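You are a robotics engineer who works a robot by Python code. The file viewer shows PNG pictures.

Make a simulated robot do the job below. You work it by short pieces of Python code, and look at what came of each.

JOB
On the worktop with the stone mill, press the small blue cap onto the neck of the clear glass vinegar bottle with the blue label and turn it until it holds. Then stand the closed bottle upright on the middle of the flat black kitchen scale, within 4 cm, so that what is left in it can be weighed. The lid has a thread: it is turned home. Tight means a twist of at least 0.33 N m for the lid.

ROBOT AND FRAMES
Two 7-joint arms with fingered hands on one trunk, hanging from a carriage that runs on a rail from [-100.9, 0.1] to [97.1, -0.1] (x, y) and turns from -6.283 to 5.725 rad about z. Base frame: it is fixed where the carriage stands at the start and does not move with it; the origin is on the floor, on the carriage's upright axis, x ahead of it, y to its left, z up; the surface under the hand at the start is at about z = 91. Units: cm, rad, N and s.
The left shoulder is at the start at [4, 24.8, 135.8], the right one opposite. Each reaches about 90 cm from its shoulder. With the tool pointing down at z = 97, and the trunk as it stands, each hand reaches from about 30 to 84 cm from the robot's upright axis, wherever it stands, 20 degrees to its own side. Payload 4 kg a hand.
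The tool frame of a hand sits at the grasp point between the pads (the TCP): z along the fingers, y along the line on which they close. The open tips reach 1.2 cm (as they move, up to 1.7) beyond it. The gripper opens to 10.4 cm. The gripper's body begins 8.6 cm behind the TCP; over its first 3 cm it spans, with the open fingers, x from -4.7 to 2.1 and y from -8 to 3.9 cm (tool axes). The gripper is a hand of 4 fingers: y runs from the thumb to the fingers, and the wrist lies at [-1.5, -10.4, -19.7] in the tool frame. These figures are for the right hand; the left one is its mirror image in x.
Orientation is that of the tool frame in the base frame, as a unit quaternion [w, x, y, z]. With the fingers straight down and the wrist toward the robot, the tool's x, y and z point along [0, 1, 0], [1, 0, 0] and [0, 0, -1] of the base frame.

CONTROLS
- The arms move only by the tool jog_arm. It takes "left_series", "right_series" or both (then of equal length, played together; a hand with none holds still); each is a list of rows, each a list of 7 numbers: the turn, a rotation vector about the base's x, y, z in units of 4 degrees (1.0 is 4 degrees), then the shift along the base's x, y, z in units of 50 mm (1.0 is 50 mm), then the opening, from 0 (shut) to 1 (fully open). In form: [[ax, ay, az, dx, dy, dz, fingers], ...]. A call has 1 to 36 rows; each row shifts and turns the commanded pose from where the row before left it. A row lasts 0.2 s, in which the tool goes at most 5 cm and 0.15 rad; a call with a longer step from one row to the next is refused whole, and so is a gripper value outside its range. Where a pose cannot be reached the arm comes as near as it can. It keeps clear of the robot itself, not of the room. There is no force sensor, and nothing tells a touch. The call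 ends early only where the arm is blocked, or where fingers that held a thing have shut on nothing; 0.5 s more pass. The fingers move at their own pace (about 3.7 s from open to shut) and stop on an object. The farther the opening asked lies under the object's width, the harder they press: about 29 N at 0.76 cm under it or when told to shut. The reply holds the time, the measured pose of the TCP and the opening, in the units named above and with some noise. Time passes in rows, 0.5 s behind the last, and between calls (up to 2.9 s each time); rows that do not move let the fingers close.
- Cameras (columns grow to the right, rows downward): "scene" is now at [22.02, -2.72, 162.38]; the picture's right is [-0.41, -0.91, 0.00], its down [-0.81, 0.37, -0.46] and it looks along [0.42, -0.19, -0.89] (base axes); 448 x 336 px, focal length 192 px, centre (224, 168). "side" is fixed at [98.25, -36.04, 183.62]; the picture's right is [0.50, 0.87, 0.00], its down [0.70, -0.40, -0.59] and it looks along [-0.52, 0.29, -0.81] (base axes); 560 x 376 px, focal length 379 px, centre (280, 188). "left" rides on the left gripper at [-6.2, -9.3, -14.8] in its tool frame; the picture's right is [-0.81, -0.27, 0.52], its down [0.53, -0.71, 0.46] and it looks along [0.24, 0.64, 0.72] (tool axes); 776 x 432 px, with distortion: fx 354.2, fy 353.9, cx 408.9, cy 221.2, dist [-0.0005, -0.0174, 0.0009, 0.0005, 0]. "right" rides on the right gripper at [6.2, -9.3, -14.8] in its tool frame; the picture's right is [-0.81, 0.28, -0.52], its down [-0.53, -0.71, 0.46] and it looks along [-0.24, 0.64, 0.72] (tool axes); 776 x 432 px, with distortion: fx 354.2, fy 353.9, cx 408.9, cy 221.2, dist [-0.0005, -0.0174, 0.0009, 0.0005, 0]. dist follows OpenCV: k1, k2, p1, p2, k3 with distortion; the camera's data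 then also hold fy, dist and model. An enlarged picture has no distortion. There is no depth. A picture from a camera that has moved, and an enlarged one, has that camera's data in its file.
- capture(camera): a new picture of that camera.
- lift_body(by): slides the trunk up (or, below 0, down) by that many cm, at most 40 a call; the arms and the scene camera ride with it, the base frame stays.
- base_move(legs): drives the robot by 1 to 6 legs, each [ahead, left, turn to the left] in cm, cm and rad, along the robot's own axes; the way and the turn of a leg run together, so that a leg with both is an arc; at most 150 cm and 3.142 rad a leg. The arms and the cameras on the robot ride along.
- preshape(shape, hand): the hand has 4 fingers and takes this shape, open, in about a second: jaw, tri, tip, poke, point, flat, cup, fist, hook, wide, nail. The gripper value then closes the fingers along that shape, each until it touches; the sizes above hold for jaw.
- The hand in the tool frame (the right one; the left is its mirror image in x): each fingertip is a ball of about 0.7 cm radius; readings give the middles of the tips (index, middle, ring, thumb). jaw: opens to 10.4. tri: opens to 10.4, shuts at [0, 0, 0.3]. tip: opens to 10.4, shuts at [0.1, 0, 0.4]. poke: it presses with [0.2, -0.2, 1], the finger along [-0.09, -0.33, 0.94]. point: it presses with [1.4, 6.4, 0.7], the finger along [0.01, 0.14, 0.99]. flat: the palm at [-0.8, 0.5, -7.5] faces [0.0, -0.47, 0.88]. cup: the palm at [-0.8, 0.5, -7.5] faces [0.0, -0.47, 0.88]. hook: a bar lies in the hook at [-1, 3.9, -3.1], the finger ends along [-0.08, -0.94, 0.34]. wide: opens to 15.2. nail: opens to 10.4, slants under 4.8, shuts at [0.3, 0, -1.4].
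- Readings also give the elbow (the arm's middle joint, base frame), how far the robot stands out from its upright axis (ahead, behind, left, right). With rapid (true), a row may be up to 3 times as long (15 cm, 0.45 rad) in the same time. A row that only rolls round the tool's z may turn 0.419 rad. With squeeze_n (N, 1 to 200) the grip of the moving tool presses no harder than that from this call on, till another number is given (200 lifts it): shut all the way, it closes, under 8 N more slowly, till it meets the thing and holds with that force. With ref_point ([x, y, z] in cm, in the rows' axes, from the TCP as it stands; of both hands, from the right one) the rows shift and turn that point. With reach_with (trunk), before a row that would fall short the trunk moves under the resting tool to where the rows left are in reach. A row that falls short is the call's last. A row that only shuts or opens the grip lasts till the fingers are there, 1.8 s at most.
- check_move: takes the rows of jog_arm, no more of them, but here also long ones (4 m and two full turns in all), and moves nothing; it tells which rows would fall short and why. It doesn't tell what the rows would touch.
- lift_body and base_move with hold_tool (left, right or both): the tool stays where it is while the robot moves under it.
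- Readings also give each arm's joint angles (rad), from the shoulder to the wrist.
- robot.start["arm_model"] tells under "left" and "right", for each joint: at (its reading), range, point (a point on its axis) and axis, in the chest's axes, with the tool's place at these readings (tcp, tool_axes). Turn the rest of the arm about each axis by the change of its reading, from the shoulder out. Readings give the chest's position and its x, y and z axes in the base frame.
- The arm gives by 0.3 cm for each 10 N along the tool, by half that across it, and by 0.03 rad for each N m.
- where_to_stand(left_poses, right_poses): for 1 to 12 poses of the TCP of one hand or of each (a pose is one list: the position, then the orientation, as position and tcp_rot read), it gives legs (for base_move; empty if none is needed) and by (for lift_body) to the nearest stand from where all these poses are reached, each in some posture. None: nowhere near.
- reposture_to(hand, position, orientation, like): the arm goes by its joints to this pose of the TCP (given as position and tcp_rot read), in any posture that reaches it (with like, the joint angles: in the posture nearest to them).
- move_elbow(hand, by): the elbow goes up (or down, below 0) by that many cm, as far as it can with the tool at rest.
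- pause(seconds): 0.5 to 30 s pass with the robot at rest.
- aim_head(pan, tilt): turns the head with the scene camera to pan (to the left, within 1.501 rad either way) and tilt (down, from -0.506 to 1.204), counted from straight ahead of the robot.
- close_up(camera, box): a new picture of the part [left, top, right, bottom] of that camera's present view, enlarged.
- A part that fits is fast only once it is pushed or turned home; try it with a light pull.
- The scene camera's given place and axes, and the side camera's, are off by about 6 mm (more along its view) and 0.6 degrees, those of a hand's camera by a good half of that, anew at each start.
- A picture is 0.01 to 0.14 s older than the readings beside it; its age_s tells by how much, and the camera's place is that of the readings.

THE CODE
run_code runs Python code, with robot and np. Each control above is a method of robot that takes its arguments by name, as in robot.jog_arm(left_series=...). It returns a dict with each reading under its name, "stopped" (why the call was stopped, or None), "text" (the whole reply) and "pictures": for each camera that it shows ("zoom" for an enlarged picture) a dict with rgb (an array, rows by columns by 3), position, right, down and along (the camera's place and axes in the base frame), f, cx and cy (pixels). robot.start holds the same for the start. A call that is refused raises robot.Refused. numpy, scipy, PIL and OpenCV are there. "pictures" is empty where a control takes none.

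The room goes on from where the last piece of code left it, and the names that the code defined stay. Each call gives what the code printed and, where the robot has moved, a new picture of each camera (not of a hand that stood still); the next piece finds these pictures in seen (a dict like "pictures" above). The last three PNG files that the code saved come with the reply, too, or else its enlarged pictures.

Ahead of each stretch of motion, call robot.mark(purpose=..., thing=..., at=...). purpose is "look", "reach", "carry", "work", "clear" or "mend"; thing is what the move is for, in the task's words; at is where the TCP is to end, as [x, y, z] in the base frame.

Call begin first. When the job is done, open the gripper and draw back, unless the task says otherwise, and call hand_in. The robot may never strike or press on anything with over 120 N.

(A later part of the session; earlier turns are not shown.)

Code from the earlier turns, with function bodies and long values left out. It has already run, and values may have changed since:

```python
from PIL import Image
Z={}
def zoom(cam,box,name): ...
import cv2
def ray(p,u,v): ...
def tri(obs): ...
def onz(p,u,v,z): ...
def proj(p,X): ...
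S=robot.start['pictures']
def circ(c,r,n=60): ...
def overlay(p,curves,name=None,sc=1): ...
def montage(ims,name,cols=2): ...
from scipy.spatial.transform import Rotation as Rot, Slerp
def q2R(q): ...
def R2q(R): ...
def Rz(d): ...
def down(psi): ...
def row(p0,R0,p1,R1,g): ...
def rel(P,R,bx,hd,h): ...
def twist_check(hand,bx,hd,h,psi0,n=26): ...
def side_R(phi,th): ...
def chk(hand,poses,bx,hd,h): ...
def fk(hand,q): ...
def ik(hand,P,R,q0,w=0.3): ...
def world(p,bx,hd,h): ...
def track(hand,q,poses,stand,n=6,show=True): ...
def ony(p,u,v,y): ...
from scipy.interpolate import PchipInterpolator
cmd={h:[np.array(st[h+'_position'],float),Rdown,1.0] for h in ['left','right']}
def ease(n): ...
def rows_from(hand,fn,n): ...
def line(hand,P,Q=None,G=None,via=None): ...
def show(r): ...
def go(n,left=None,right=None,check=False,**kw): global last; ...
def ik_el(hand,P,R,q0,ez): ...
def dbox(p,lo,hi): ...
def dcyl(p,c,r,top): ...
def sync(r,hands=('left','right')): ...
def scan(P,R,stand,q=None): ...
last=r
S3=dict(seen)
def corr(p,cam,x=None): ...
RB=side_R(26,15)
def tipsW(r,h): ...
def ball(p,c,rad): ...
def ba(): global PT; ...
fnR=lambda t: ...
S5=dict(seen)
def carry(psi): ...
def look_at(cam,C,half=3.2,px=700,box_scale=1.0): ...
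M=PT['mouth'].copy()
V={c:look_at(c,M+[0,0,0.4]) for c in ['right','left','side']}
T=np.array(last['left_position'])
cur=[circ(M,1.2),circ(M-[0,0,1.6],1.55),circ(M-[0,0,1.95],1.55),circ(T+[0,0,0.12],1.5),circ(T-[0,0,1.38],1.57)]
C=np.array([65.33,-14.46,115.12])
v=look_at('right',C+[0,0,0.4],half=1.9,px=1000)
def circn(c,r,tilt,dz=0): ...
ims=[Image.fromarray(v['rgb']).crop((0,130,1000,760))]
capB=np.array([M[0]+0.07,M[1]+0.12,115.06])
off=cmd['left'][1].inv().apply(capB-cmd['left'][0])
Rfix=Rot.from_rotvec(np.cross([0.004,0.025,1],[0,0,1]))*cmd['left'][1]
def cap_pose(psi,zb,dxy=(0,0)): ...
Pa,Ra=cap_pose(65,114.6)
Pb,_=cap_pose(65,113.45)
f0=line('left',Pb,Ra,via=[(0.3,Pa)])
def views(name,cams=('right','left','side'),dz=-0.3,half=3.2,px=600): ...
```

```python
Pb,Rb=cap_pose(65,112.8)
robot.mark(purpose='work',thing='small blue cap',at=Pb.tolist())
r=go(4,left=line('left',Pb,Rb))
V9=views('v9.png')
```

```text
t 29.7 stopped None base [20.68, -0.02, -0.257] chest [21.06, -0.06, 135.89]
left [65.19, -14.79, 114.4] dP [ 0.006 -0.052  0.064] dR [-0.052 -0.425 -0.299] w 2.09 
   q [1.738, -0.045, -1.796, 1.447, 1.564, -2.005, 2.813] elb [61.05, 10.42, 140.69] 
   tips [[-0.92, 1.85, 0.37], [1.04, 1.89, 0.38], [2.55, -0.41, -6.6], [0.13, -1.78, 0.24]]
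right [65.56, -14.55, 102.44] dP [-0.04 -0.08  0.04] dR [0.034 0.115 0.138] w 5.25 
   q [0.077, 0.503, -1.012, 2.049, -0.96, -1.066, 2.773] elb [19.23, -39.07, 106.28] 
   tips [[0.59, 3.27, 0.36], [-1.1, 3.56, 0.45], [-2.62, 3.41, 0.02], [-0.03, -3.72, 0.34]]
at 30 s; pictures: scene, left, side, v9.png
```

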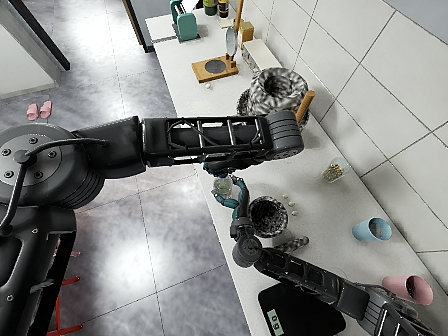

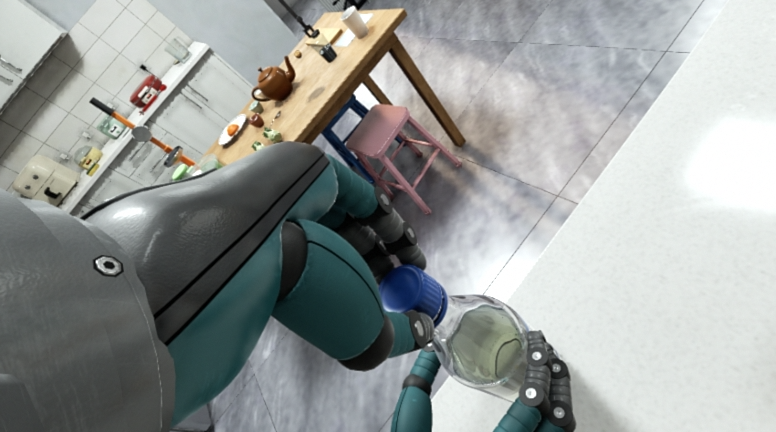

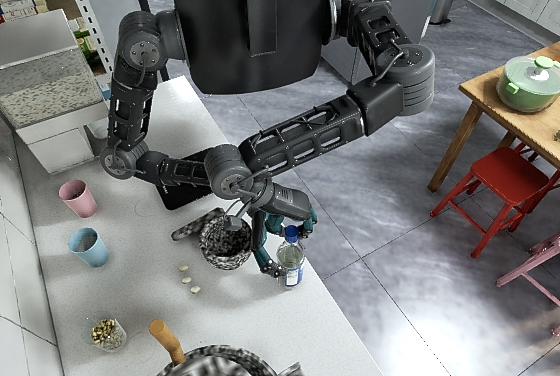

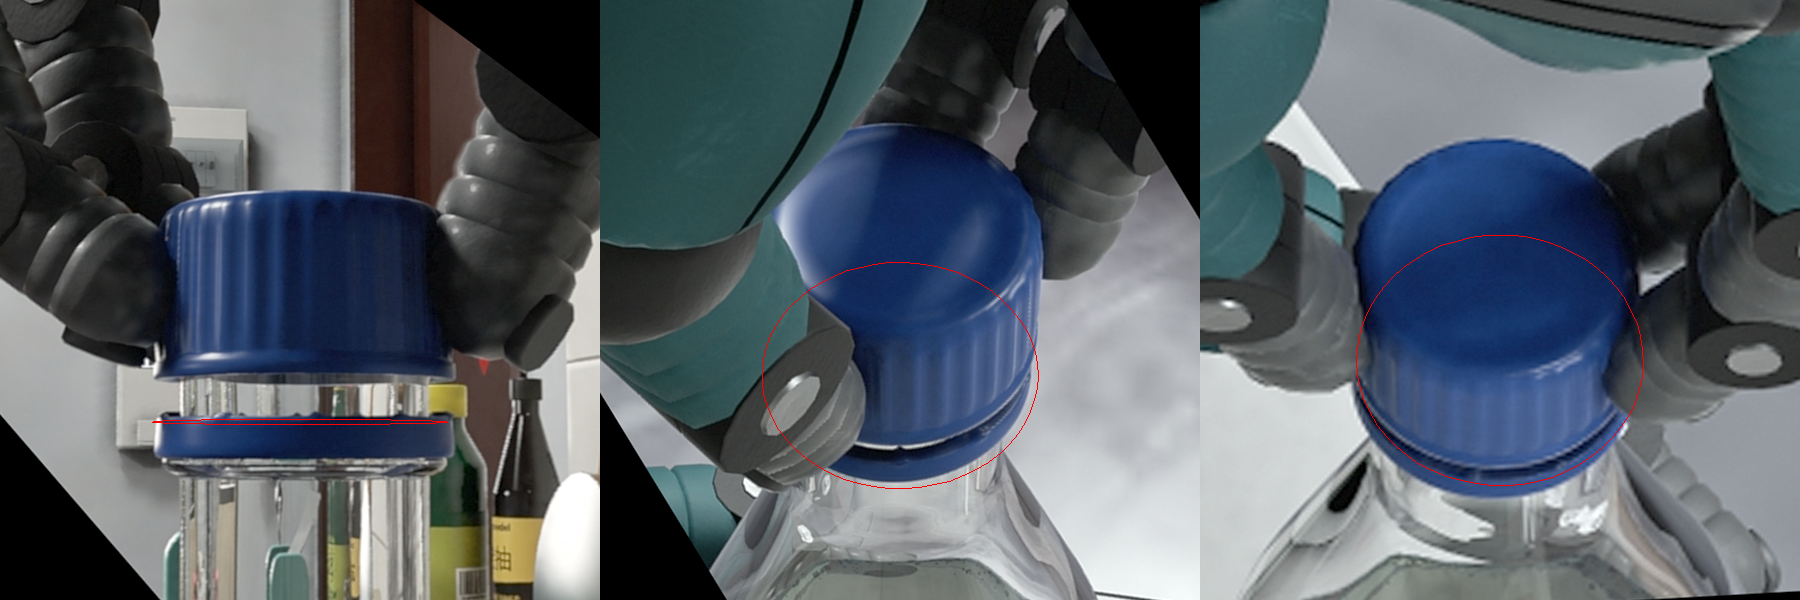

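```python
lab0=robot.close_up(camera='right',box=[430,310,590,432])['pictures']['zoom']
def twist(p0,p1,z0,z1,pre=0.0):
    return lambda t:(*cap_pose(p0+(p1-p0)*t,z0-pre*min(1,t*8)+(z1-z0+pre)*t),0.0)
fn=twist(65,-115,112.8,112.55,0.13)
robot.mark(purpose='work',thing='small blue cap',at=fn(1)[0].tolist())
r=go(24,left=fn)
V10=views('v10.png')
lab1=robot.close_up(camera='right',box=[430,310,590,432])['pictures']['zoom']
montage([Image.fromarray(lab0['rgb']),Image.fromarray(lab1['rgb'])],'lab.png')
```

```text
t 34.7 stopped None base [20.68, -0.02, -0.257] chest [21.07, -0.07, 135.89]
left [65.17, -14.54, 114.22] dP [-0.167 -0.109  0.134] dR [-0.383  0.055 -0.07 ] w 2.09 
   q [1.641, 0.538, -1.712, 1.716, 2.058, -0.915, -0.757] elb [63.05, 29.05, 137.48] 
   tips [[-0.89, 1.84, 0.37], [0.98, 1.79, 0.34], [2.55, -0.41, -6.6], [-0.04, -1.92, 0.37]]
right [65.6, -14.41, 102.44] dP [0.   0.06 0.04] dR [0.054 0.026 0.122] w 5.25 
   q [0.079, 0.501, -1.011, 2.047, -0.956, -1.068, 2.773] elb [19.23, -39.07, 106.28] 
   tips [[0.62, 3.34, 0.41], [-1.1, 3.56, 0.45], [-2.62, 3.41, 0.02], [0.14, -3.73, 0.25]]
at 35 s; pictures: scene, left, side, v10.png, lab.png
```

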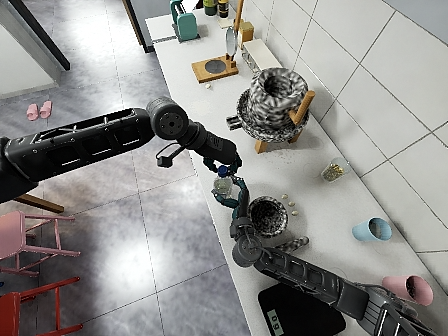

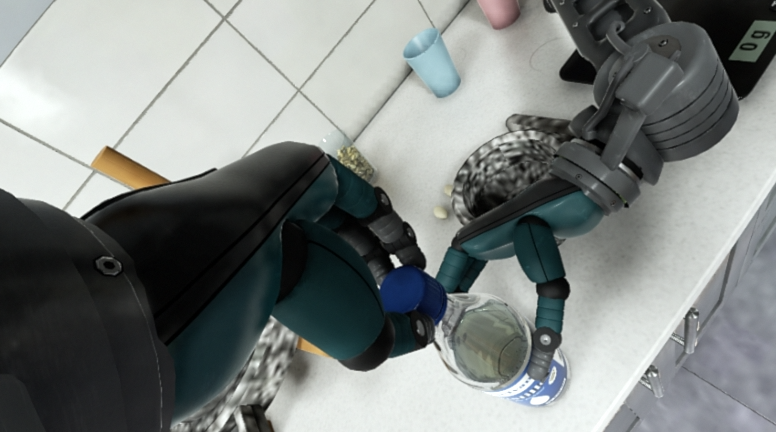

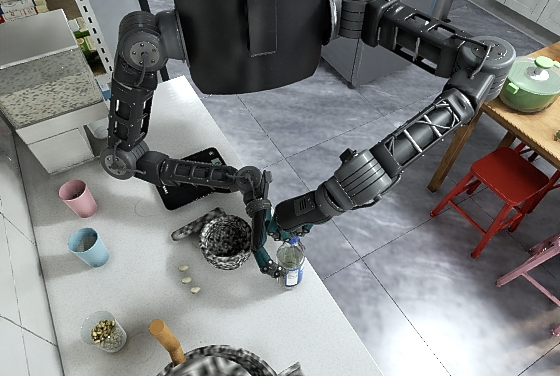

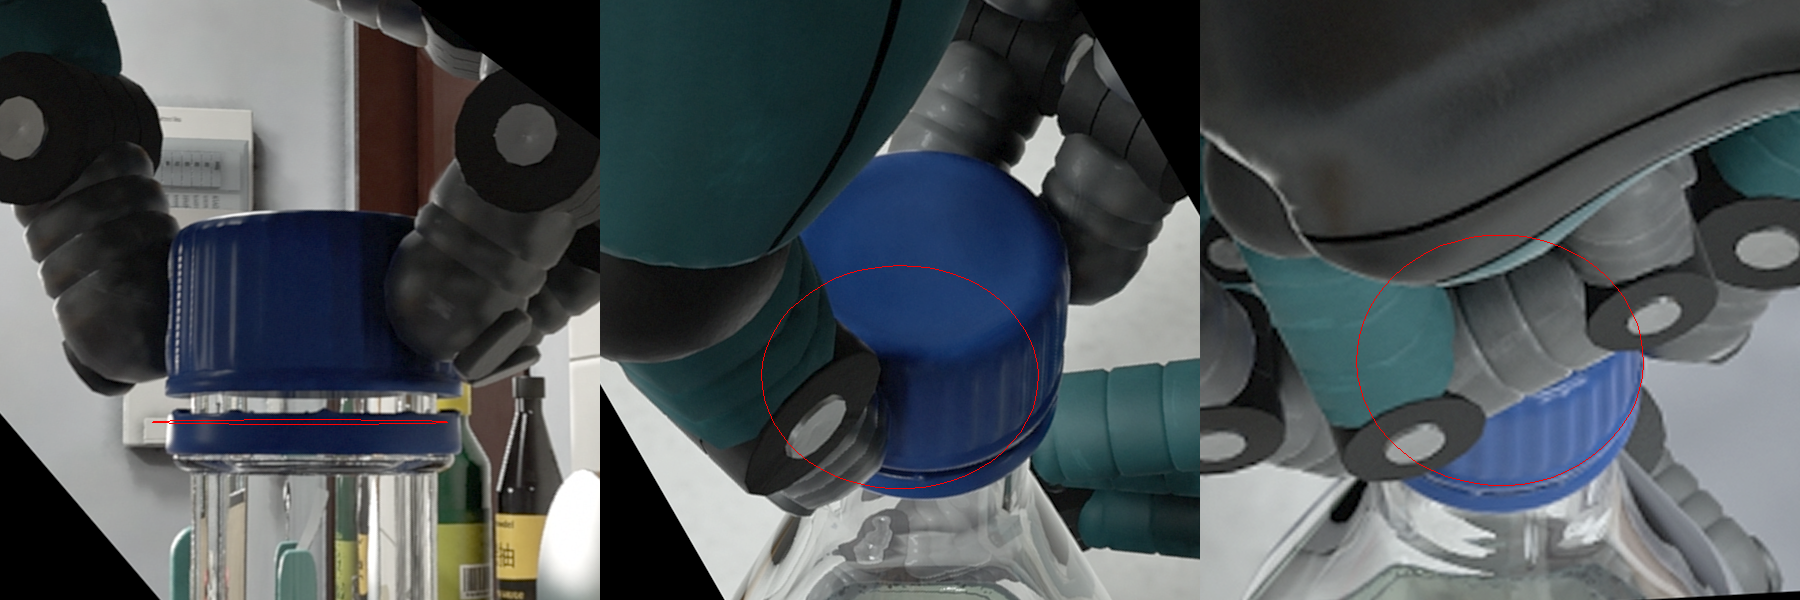

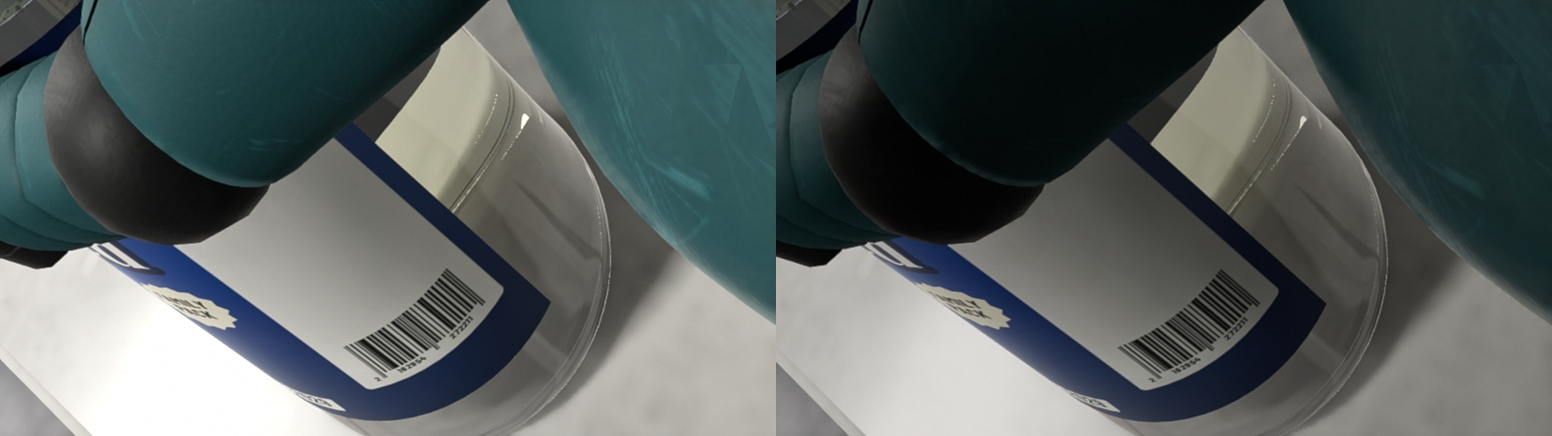

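```python
def ribs():
    p=robot.close_up(camera='left',box=[372,256,456,328])['pictures']['zoom']
    return Image.fromarray((255*(p['rgb']/255.)**0.6).astype(np.uint8)).crop((170,0,650,436))
RIB=[ribs()]
fn=twist(-115,-215,112.55,112.48)
robot.mark(purpose='work',thing='small blue cap',at=fn(1)[0].tolist())
r=go(15,left=fn)
V11=views('v11.png');RIB.append(ribs())
def lab(): return Image.fromarray(robot.close_up(camera='right',box=[430,310,590,432])['pictures']['zoom']['rgb']).crop((170,0,650,436))
LAB=[Image.fromarray(lab1['rgb']).crop((170,0,650,436)),lab()]
montage(RIB+LAB,'lab.png',4)
```

```text
t 38.2 stopped None base [20.68, -0.02, -0.257] chest [21.0, -0.02, 135.91]
left [65.3, -14.85, 114.19] dP [-0.098 -0.163  0.174] dR [0.067 0.328 0.438] w 2.14 
   q [1.597, -0.031, -1.689, 1.023, 2.117, -1.986, -2.367] elb [61.75, 10.59, 136.62] 
   tips [[-0.58, 1.99, 0.41], [0.95, 1.62, 0.27], [2.55, -0.41, -6.6], [-0.73, -1.75, 0.31]]
right [65.67, -14.48, 102.33] dP [ 0.07 -0.01 -0.07] dR [-0.236  0.195 -0.509] w 5.21 
   q [0.077, 0.49, -1.012, 2.04, -0.967, -1.08, 2.772] elb [19.09, -38.46, 106.34] 
   tips [[0.68, 3.28, 0.38], [-1.12, 3.6, 0.25], [-2.62, 3.41, 0.02], [0.14, -3.73, 0.25]]
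at 38 s; pictures: scene, left, side, v11.png, lab.png
```

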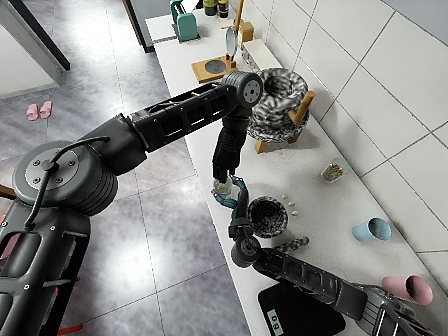

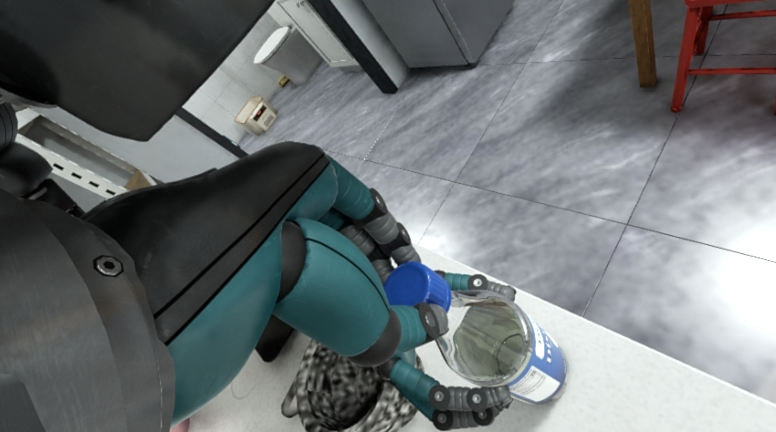

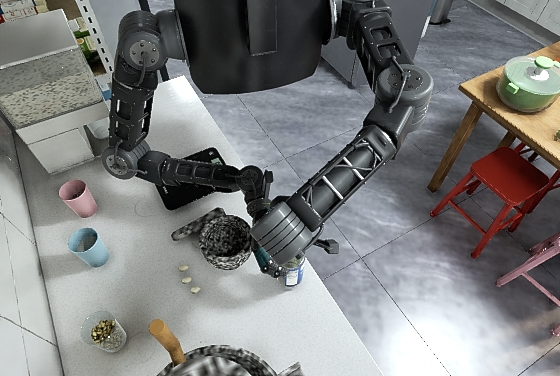

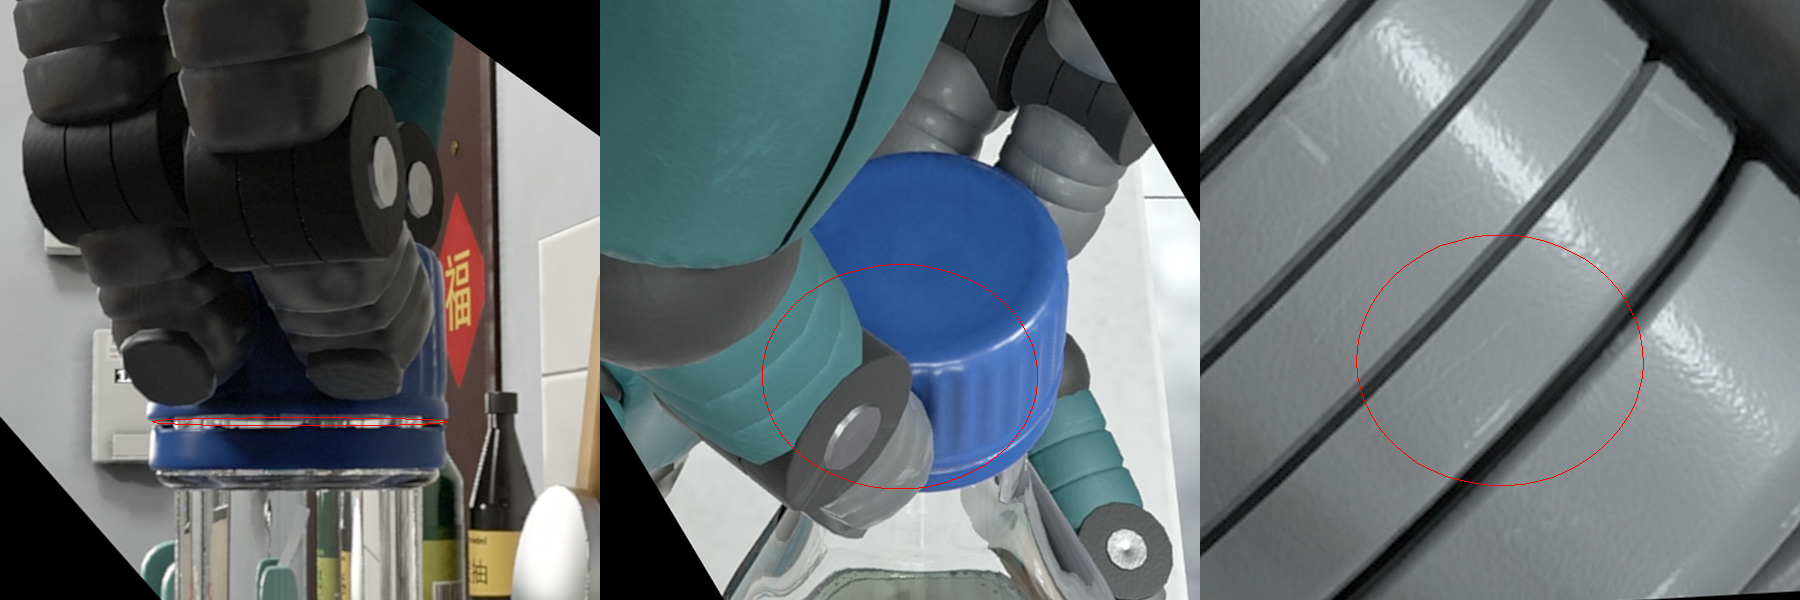

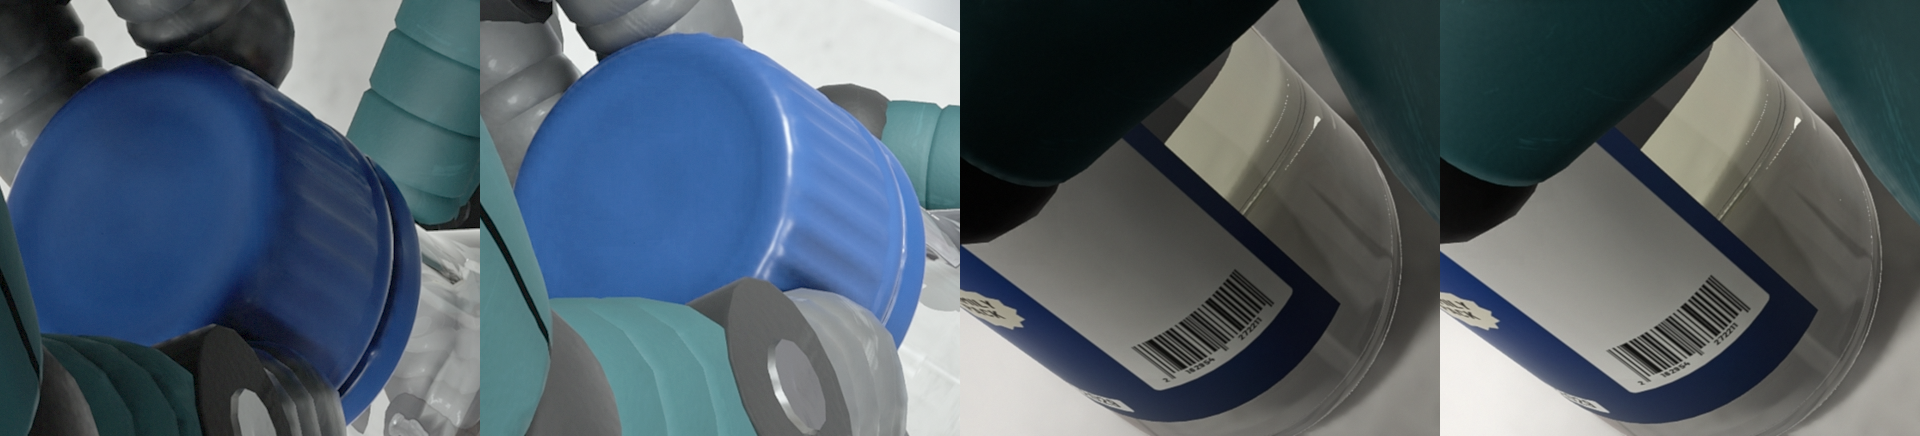

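```python
def bg(): return robot.close_up(camera='right',box=[100,70,200,160])['pictures']['zoom']
BG=[bg()]
def near(): 
    v=look_at('right',M+[0,0,-0.9],half=2.2,px=600);return Image.fromarray((255*(v['rgb']/255.)**0.75).astype(np.uint8))
NE=[near()]
fn=twist(-215,-233,112.48,112.50)
robot.mark(purpose='work',thing='small blue cap',at=fn(1)[0].tolist())
r=go(5,left=fn)
RIB.append(ribs());LAB.append(lab());BG.append(bg());NE.append(near())
montage(RIB[-2:]+LAB[-2:],'lab.png',4);montage(NE,'ne.png')
print(r['right_tcp_rot'],r['left_tcp_rot'])
```

```text
t 39.5 stopped None base [20.68, -0.02, -0.257] chest [20.98, -0.06, 135.74]
left [65.35, -14.84, 114.19] dP [-0.01  -0.115  0.154] dR [0.259 0.176 1.173] w 2.07 
   q [1.677, -0.094, -1.812, 1.031, 2.101, -2.014, -2.653] elb [60.42, 9.07, 138.37] 
   tips [[-0.98, 1.92, 0.42], [1.05, 1.83, 0.28], [2.55, -0.41, -6.6], [-0.73, -1.75, 0.31]]
right [65.9, -14.41, 102.44] dP [0.3  0.06 0.04] dR [-0.137  0.29  -0.863] w 5.18 
   q [0.077, 0.483, -1.012, 2.039, -0.969, -1.086, 2.768] elb [19.18, -38.3, 105.96] 
   tips [[0.68, 3.28, 0.38], [-0.95, 3.53, 0.36], [-2.62, 3.41, 0.02], [0.14, -3.73, 0.25]]
[-0.132, 0.776, 0.173, 0.592] [-0.008, -0.327, 0.945, 0.013]
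at 40 s; pictures: scene, left, side, lab.png, ne.png
```

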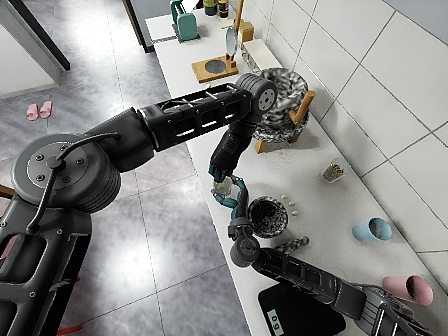

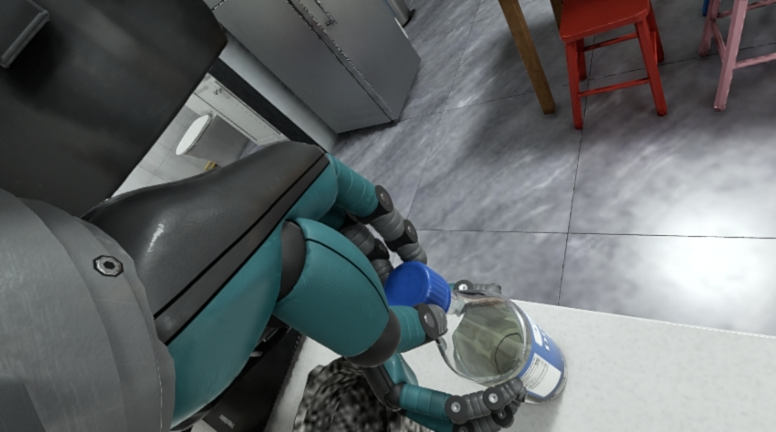

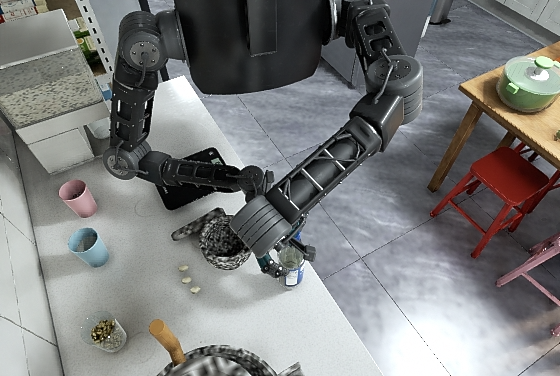

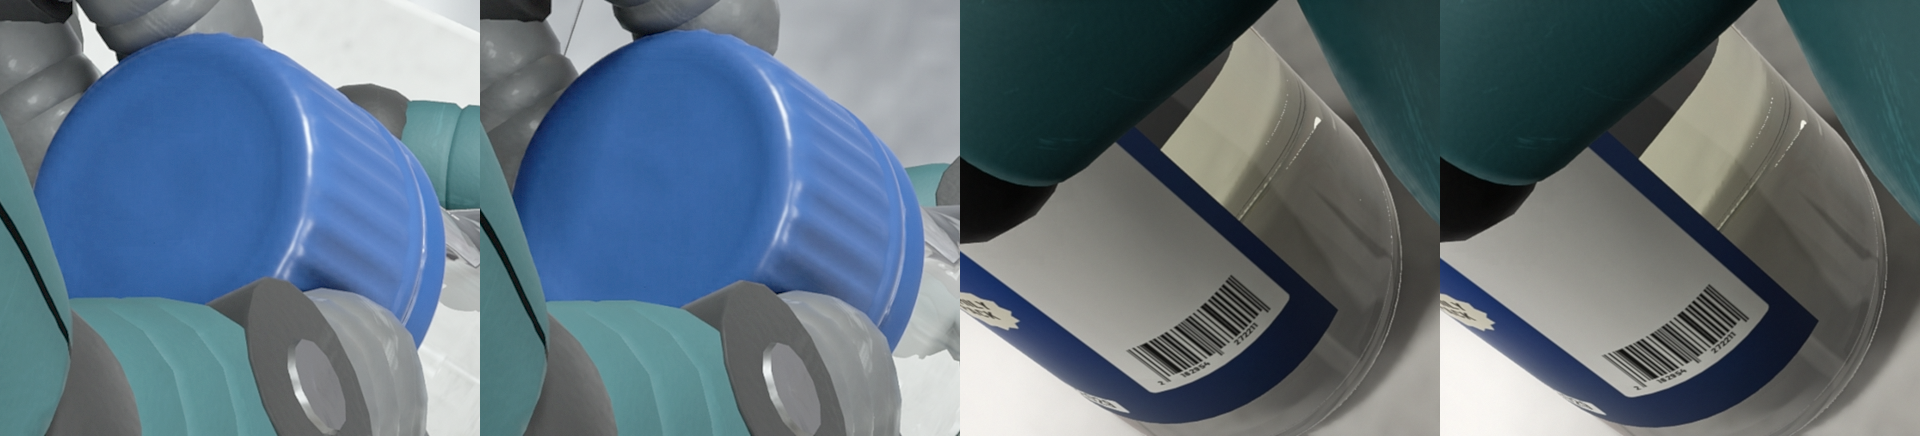

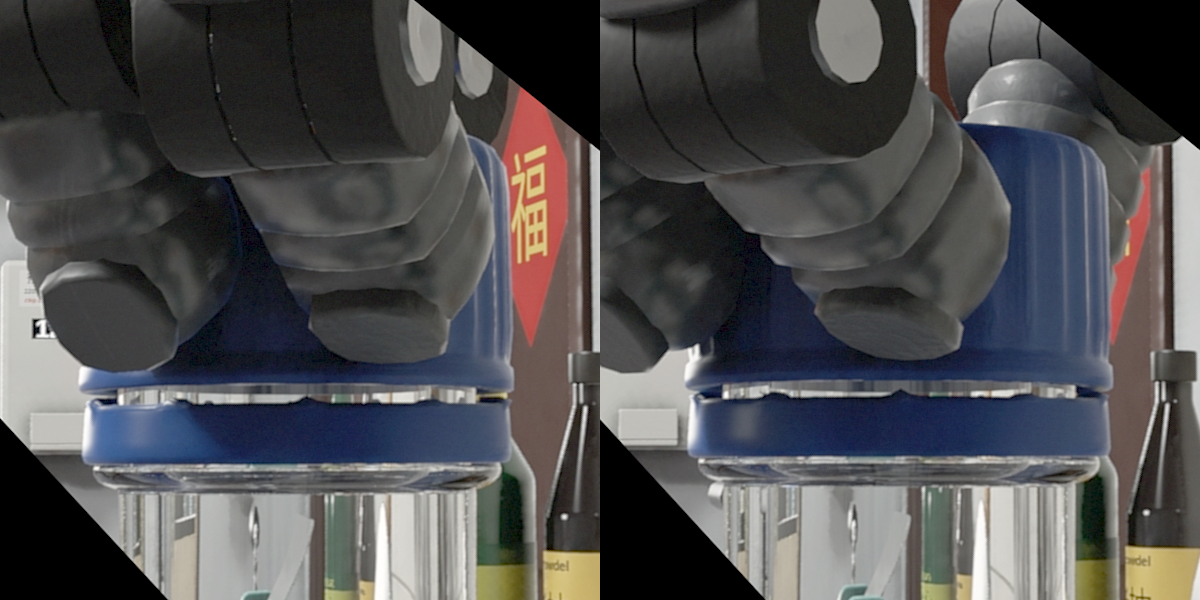

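```python
def cam_rot(pa,pb,roi):
    a=cv2.cvtColor(pa['rgb'],cv2.COLOR_RGB2GRAY);b=cv2.cvtColor(pb['rgb'],cv2.COLOR_RGB2GRAY)
    m=np.zeros_like(a)
    for l,t,rr,bb in roi:m[t:bb,l:rr]=255
    k=cv2.goodFeaturesToTrack(a,150,0.03,6,mask=m);k2,ok,err=cv2.calcOpticalFlowPyrLK(a,b,k,None)
    A=np.array([ray(pa,*x)[1] for x in k[ok[:,0]==1,0]]);B=np.array([ray(pa,*x)[1] for x in k2[ok[:,0]==1,0]])
    d=np.degrees(np.arctan2(A[:,1],A[:,0])-np.arctan2(B[:,1],B[:,0]));return np.percentile(d,[20,50,80]),len(d)
Ptight=robot.capture(camera='right')['pictures']['right']
d,n=cam_rot(S3['right'],S3['right'],[(0,150,200,400)])
d,n=cam_rot(S5['right'],Ptight,[(0,90,100,260),(105,80,180,150),(150,320,200,380)]);print(d,n,'N m',np.radians(abs(d[1]))/0.03)
```

```text
[-9.992 -1.162 -0.993] 51 N m 0.6760802617873929
at 40 s; pictures: none, as the robot has not moved
```

```python
Pp=cmd['left'][0]+[0,0,0.5]
robot.mark(purpose='work',thing='small blue cap',at=Pp.tolist())
r=go(3,left=line('left',Pp))
NE.append(near());montage(NE[-2:],'ne.png')
```

```text
t 40.6 stopped None base [20.68, -0.02, -0.257] chest [20.94, -0.06, 135.73]
left [65.25, -14.89, 114.2] dP [-0.11  -0.165 -0.336] dR [0.001 0.216 0.705] w 2.07 
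   q [1.677, -0.094, -1.81, 1.031, 2.098, -2.018, -2.66] elb [60.42, 9.07, 138.37] 
   tips [[-0.98, 1.92, 0.42], [1.05, 1.83, 0.28], [2.55, -0.41, -6.6], [-0.73, -1.75, 0.31]]
right [65.74, -14.29, 102.37] dP [ 0.14  0.18 -0.03] dR [-0.137  0.29  -0.863] w 5.03 
   q [0.077, 0.483, -1.012, 2.04, -0.969, -1.087, 2.768] elb [19.12, -38.43, 106.04] 
   tips [[0.68, 3.28, 0.38], [-0.95, 3.53, 0.36], [-2.62, 3.41, 0.02], [0.14, -3.55, 0.32]]
at 41 s; pictures: scene, side, ne.png
```

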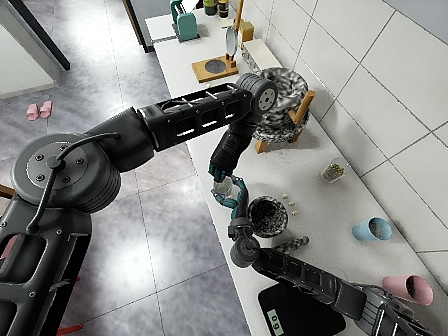

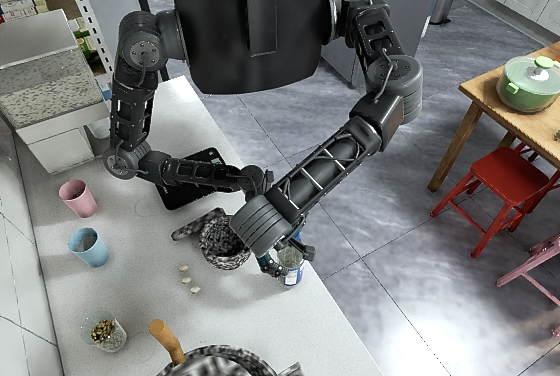

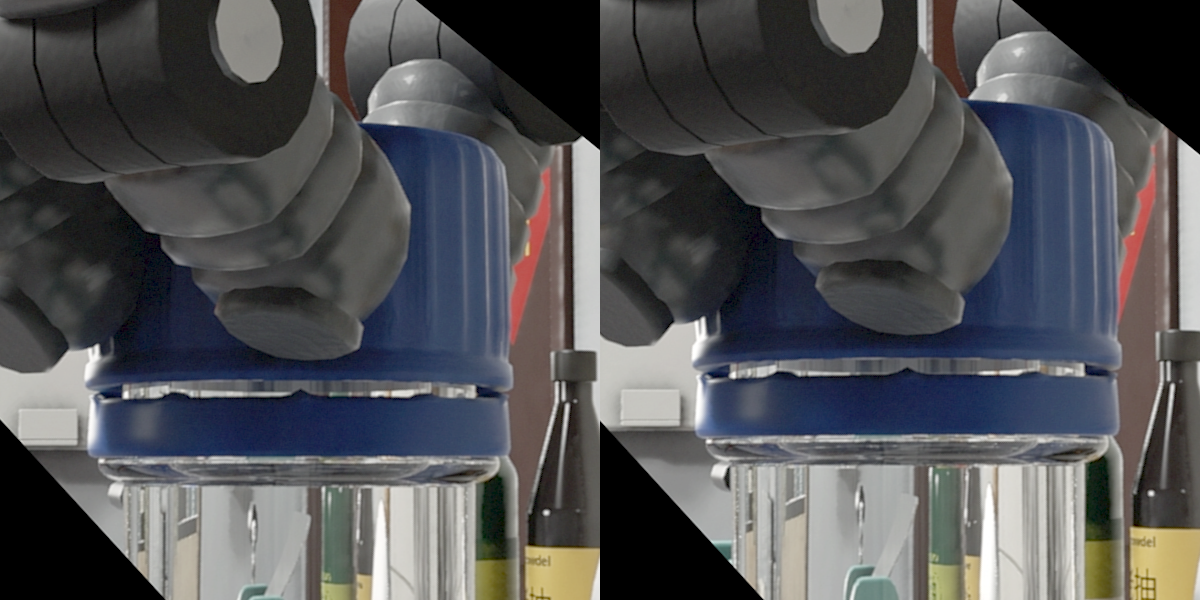

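```python
ps,pc=corr(Z['side_s'],'side'),corr(Z['scene_s'],'scene')
cs=np.array([tri([(ps,*a),(pc,*b)])[0] for a,b in [((119,110),(352,203)),((325,34),(166,301)),((396,148),(88,133)),((180,241),(259,52))]]);print(cs,cs.mean(0))
zoom('side',[0,0,230,180],'side_rack');zoom('left',[0,0,380,220],'left_rack');
```

```text
[[ 14.248 -34.908  92.452]
 [ 14.599 -13.235  92.161]
 [ 31.643 -13.355  92.161]
 [ 31.556 -35.067  92.23 ]] [ 23.011 -24.142  92.251]
at 41 s; pictures: side_rack.png, left_rack.png
```

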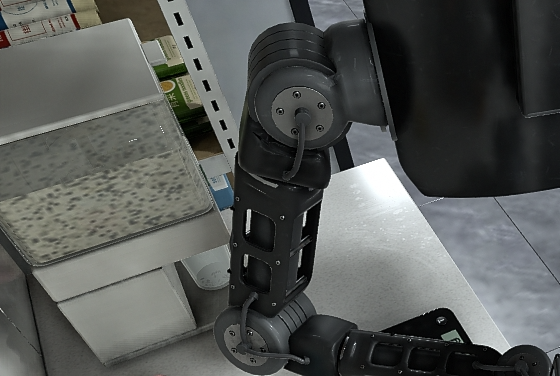

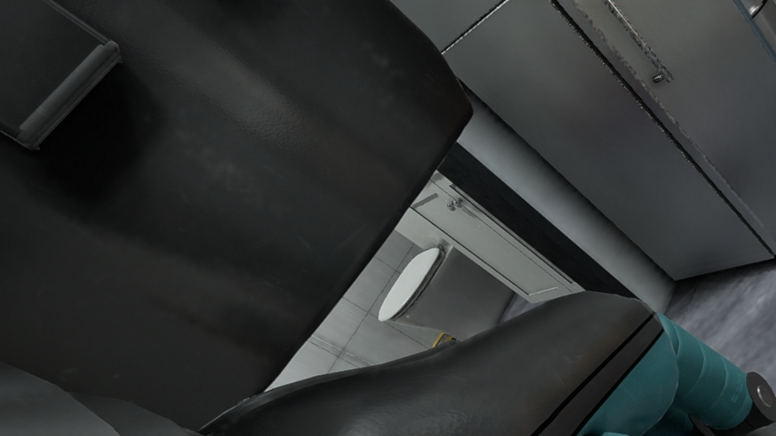

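```python
p=corr(Z['side_rack'],'side')
def onx(p,u,v,x):
    o,d=ray(p,u,v);return o+d*(x-o[0])/d[0]
print('disp foot',onz(p,105,365,91),onz(p,197,330,91),'top corner',onx(p,160,92,0),'low',onx(p,222,215,0))
Rl=cap_pose(-215,112.48)[1];pl=dict(S['left']);pl.update(position=np.array([65.3,-14.85,114.19])+Rl.apply([-6.2,-9.3,-14.8]),right=Rl.apply([-0.81,-0.275,0.518]),down=Rl.apply([0.533,-0.713,0.455]),along=Rl.apply([0.244,0.645,0.724]))
def vline(obs):
    A=[];b=[]
    for pp,u,v in obs:
        o,d=ray(pp,u,v);n=np.array([-d[1],d[0]]);A.append(n);b.append(n@o[:2])
    return np.linalg.solve(A,b)
print('rack post',vline([(p,205,60),(pl,70,160)]),'door frame',vline([(p,345,150),(pl,210,130)]))
print('worktop end',onz(p,384,158,91))
qn=np.array(last['right_joint angles'])
for stand,phi in [((-12,-15,0),0),((-12,-15,0),10),((-14,-22,0),0),((-12,-28,0),-5),((-16,-28,0),0)]:
    print(stand,phi)
    Pp,Rr=rel([23.2,-24.1,103.8],side_R(phi,15),*stand)
    pw,Rw=Rz(-14.8).apply(Pp)+[21,0,0],Rz(-14.8)*Rr
    q=track('right',qn,[([65.6,-14.5,112.9],RB),(pw+[0,0,9],Rw)],(21,-14.8,0),4,show=False)
    q=track('right',q,[([23.2,-24.1,112.8],side_R(phi,15)),([23.2,-24.1,103.8],side_R(phi,15))],stand,3)
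    P0,R0=cmd['right'][:2];P1=P0+[0,0,10.5]
    print('  ',np.round(pw,1),robot.check_move(right_series=[row(P0,R0,P1,R0,0),row(P1,R0,pw+[0,0,6],Rw,0),row(pw+[0,0,6],Rw,pw,Rw,0)],left_series=[[0,0,15,0,3,5,1],[0,0,15,0,3,0,1],[0,0,0,0,0,0,1]])['text'].split('\n')[0])
```

```text
disp foot [ -0.612 -62.193  91.   ] [ -0.764 -48.622  91.   ] top corner [  0.    -38.306 128.942] low [ -0.    -37.997 109.911]
rack post [-44.784 -30.282] door frame [-142.042    5.261]
worktop end [-26.061  -8.291  91.   ]
(-12, -15, 0) 0
[-0.09  0.53 -0.94  2.45 -1.11 -1.6   2.61] 0.0 elb [-19. -39. 107.] wr [  4. -14. 116.]
[-0.13  0.57 -0.98  2.22 -1.17 -1.51  2.87] 0.0 elb [-21. -39. 107.] wr [  4. -14. 107.]
   [ 56.3 -24.  103.8] every row is in reach
(-12, -15, 0) 10
[-0.11  0.7  -0.9   2.51 -0.98 -1.44  2.66] 0.09 elb [-21. -43. 109.] wr [  2. -17. 116.]
[-0.16  0.71 -0.95  2.28 -1.1  -1.34  2.9 ] 0.0 elb [-22. -43. 110.] wr [  2. -17. 107.]
   [ 56.3 -24.  103.8] every row is in reach
(-14, -22, 0) 0
[ 0.03  0.43 -0.98  2.34 -1.04 -1.51  2.55] 0.0 elb [-21. -36. 105.] wr [  4. -14. 116.]
[-0.02  0.47 -1.02  2.13 -1.11 -1.41  2.8 ] 0.0 elb [-23. -36. 106.] wr [  4. -14. 107.]
   [ 60.9 -19.2 103.8] every row is in reach
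(-12, -28, 0) -5
[ 0.04  0.34 -1.06  2.29 -1.1  -1.54  2.53] 0.0 elb [-21. -32. 104.] wr [  5. -12. 116.]
[-0.    0.39 -1.08  2.08 -1.16 -1.45  2.79] 0.0 elb [-23. -33. 105.] wr [  5. -12. 107.]
   [ 60.8 -15.4 103.8] every row is in reach
(-16, -28, 0) 0
[ 0.12  0.33 -1.01  2.23 -0.97 -1.44  2.51] 0.0 elb [-23. -33. 105.] wr [  4. -14. 116.]
[ 0.07  0.37 -1.05  2.03 -1.07 -1.34  2.76] 0.0 elb [-25. -34. 105.] wr [  4. -14. 107.]
   [ 64.7 -14.5 103.8] every row is in reach
at 41 s; pictures: scene, side
```

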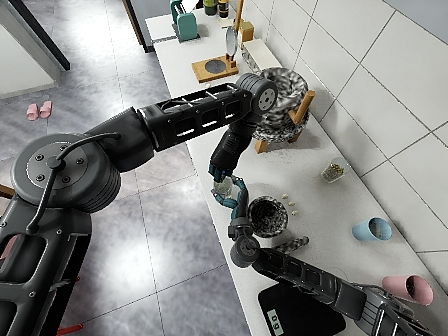

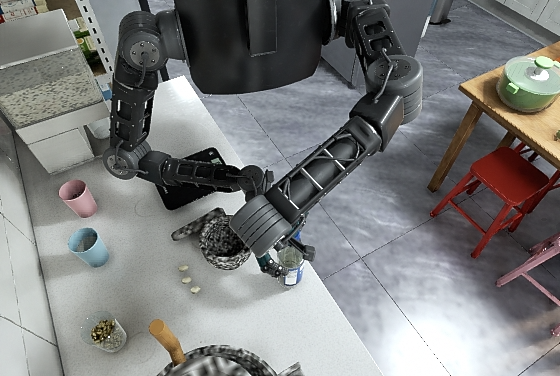

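```python
P0,R0=cmd['left'][0].copy(),cmd['left'][1]
fp=PchipInterpolator([0,0.18,0.42,1],[P0,P0-[0,0,0.2],P0+[0,0.5,4.5],[66,15,124]])
sl=Slerp([0,1],Rot.concatenate([R0,down(-150)]))
fnL=lambda t:(fp(t),sl(np.clip((t-0.25)/0.75,0,1)),0.7)
go(17,left=fnL,check=True)
```

```text
left_series max rot 0.12878261307934824 max step 5.0743729385639575
every row is in reach
left fingertips at the last pose, as now bent (base frame): [[63.8, 14.8, 123.5], [65.0, 13.2, 123.6], [67.6, 12.9, 130.5], [67.2, 16.4, 123.6]]
at 41 s; pictures: scene, side
```

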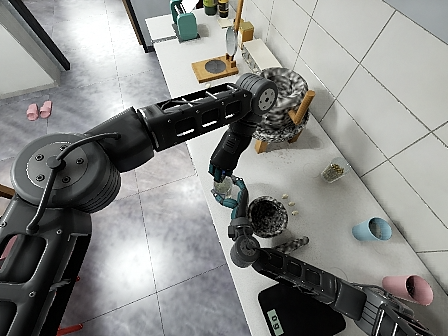

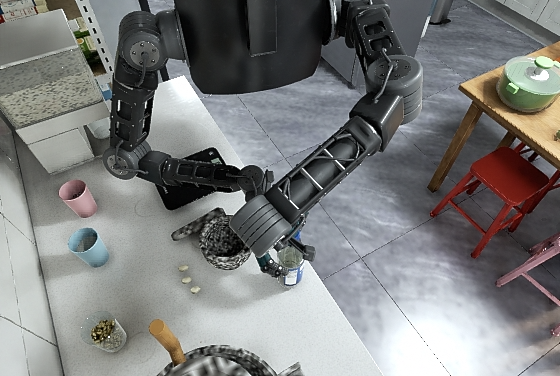

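```python
robot.mark(purpose='clear',thing='small blue cap',at=[66,15,124])
r=go(19,left=fnL)
NE.append(near());montage(NE[-2:],'ne.png')
Pfree=robot.capture(camera='right')['pictures']['right']
print(cam_rot(Pfree,Ptight,[(0,90,100,260),(150,320,200,380)]))
```

```text
t 45.7 stopped None base [20.68, -0.02, -0.257] chest [20.95, -0.07, 135.73]
left [66.06, 15.03, 123.97] dP [ 0.06  0.03 -0.03] dR [ 0.157  0.042 -0.001] w 7.35 
   q [1.873, 1.133, -1.724, 1.85, 2.375, -1.682, -1.583] elb [53.58, 46.04, 140.15] 
   tips [[-0.88, 4.36, 0.35], [0.86, 4.32, 0.42], [2.53, -0.7, -5.57], [-0.08, -4.43, 0.29]]
right [65.5, -14.54, 102.4] dP [-0.1  -0.07  0.  ] dR [ 0.034  0.021 -0.034] w 4.99 
   q [0.075, 0.501, -1.012, 2.051, -0.962, -1.072, 2.772] elb [18.73, -38.74, 106.4] 
   tips [[0.68, 3.28, 0.38], [-1.04, 3.49, 0.39], [-2.66, 3.63, 0.03], [0.05, -3.64, 0.29]]
(array([-0.888, -0.869, -0.846]), 63)
at 46 s; pictures: scene, left, side, ne.png
```

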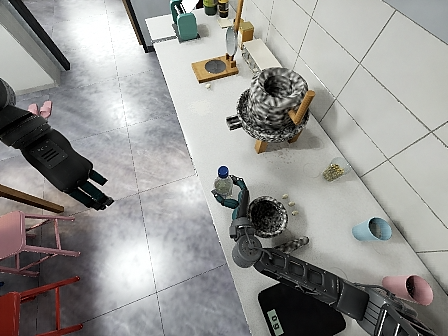

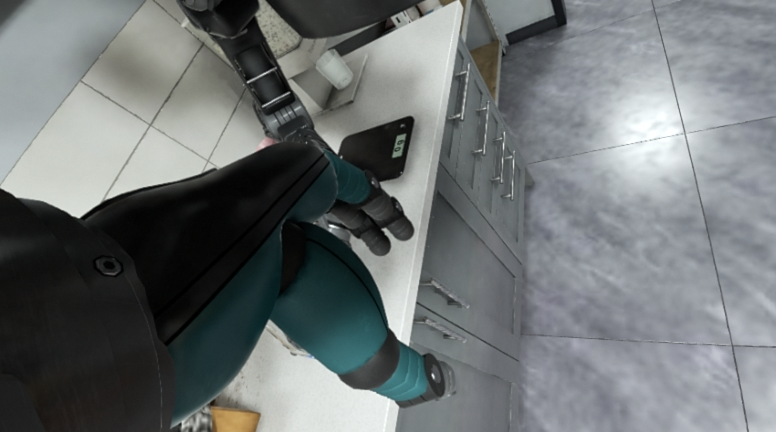

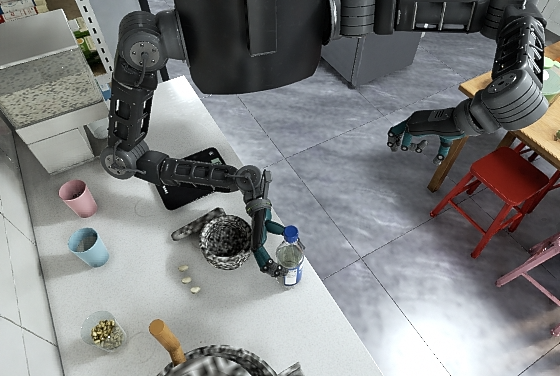

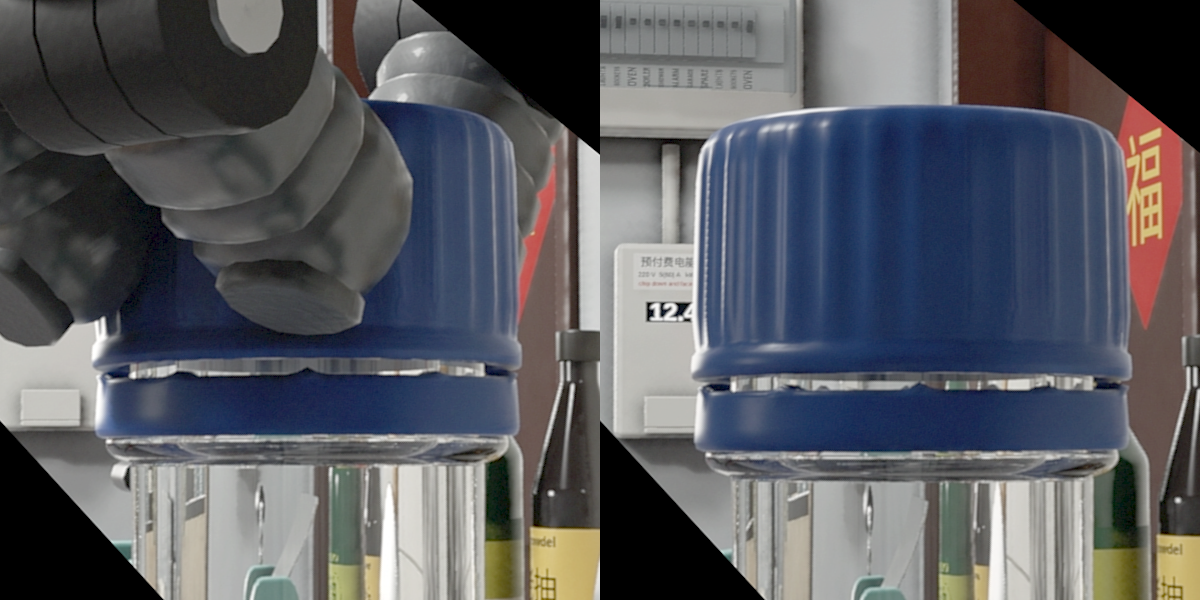

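```python
SL=dict(seen)
fnR=line('right',[64.0,-11.3,112.6],side_R(15,15),via=[(0.25,[65.55,-14.3,105.2])])
robot.mark(purpose='carry',thing='closed vinegar bottle',at=[23.3,-24.1,103.7])
r=go(9,right=fnR);assert r['stopped'] is None
qn=np.array(r['right_joint angles']);stand=(20.95,-14.8,0)
Pp,Rr=rel(cmd['right'][0],cmd['right'][1],*stand);q=qn
for ez in [105,104,103.5,103.2,103,102.8]:
    q,e=ik_el('right',Pp,Rr,q,ez);el=fk('right',q)[2][3];print(ez,q,round(e,2),world(el,*stand),world(el,-14,-33,0))
print(r['stands out'])
```

```text
t 47.9 stopped None base [20.68, -0.02, -0.257] chest [20.96, -0.12, 135.9]
left [66.03, 15.01, 123.97] dP [ 0.03  0.01 -0.03] dR [ 0.256 -0.015 -0.001] w 7.35 
   q [1.874, 1.131, -1.724, 1.85, 2.374, -1.682, -1.581] elb [53.58, 46.04, 140.15] 
   tips [[-0.88, 4.36, 0.35], [0.86, 4.32, 0.42], [2.53, -0.7, -5.57], [-0.08, -4.43, 0.29]]
right [64.0, -11.13, 112.55] dP [ 0.    0.17 -0.05] dR [-0.062 -0.089  0.011] w 5.0 
   q [0.096, 0.258, -1.056, 2.197, -1.038, -1.426, 2.496] elb [21.73, -31.88, 104.24] 
   tips [[0.42, 3.28, 0.41], [-1.14, 3.58, 0.44], [-2.76, 3.56, 0.04], [0.05, -3.64, 0.29]]
105 [ 0.209  0.315 -1.137  2.2   -0.97  -1.52   2.553] 0.0 [ 24.157 -34.193 105.   ] [-21.633 -33.484 105.   ]
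104 [ 0.095  0.259 -1.052  2.2   -1.032 -1.423  2.491] 0.0 [ 21.431 -31.74  104.   ] [-23.457 -30.302 104.   ]
103.5 [ 0.011  0.208 -0.991  2.2   -1.078 -1.345  2.446] 0.0 [ 19.362 -29.61  103.5  ] [-24.757 -27.633 103.5  ]
103.2 [-0.1    0.131 -0.915  2.2   -1.136 -1.233  2.387] 0.01 [ 16.675 -26.434 103.244] [-26.318 -23.776 103.244]
103 [-0.1    0.131 -0.915  2.2   -1.136 -1.233  2.387] 0.07 [ 16.676 -26.432 103.244] [-26.316 -23.775 103.244]
102.8 [-0.1    0.131 -0.915  2.2   -1.136 -1.233  2.387] 0.13 [ 16.678 -26.431 103.244] [-26.314 -23.774 103.244]
[54.8, 9.4, 60.1, 38.3]
at 48 s; pictures: scene, right, side
```

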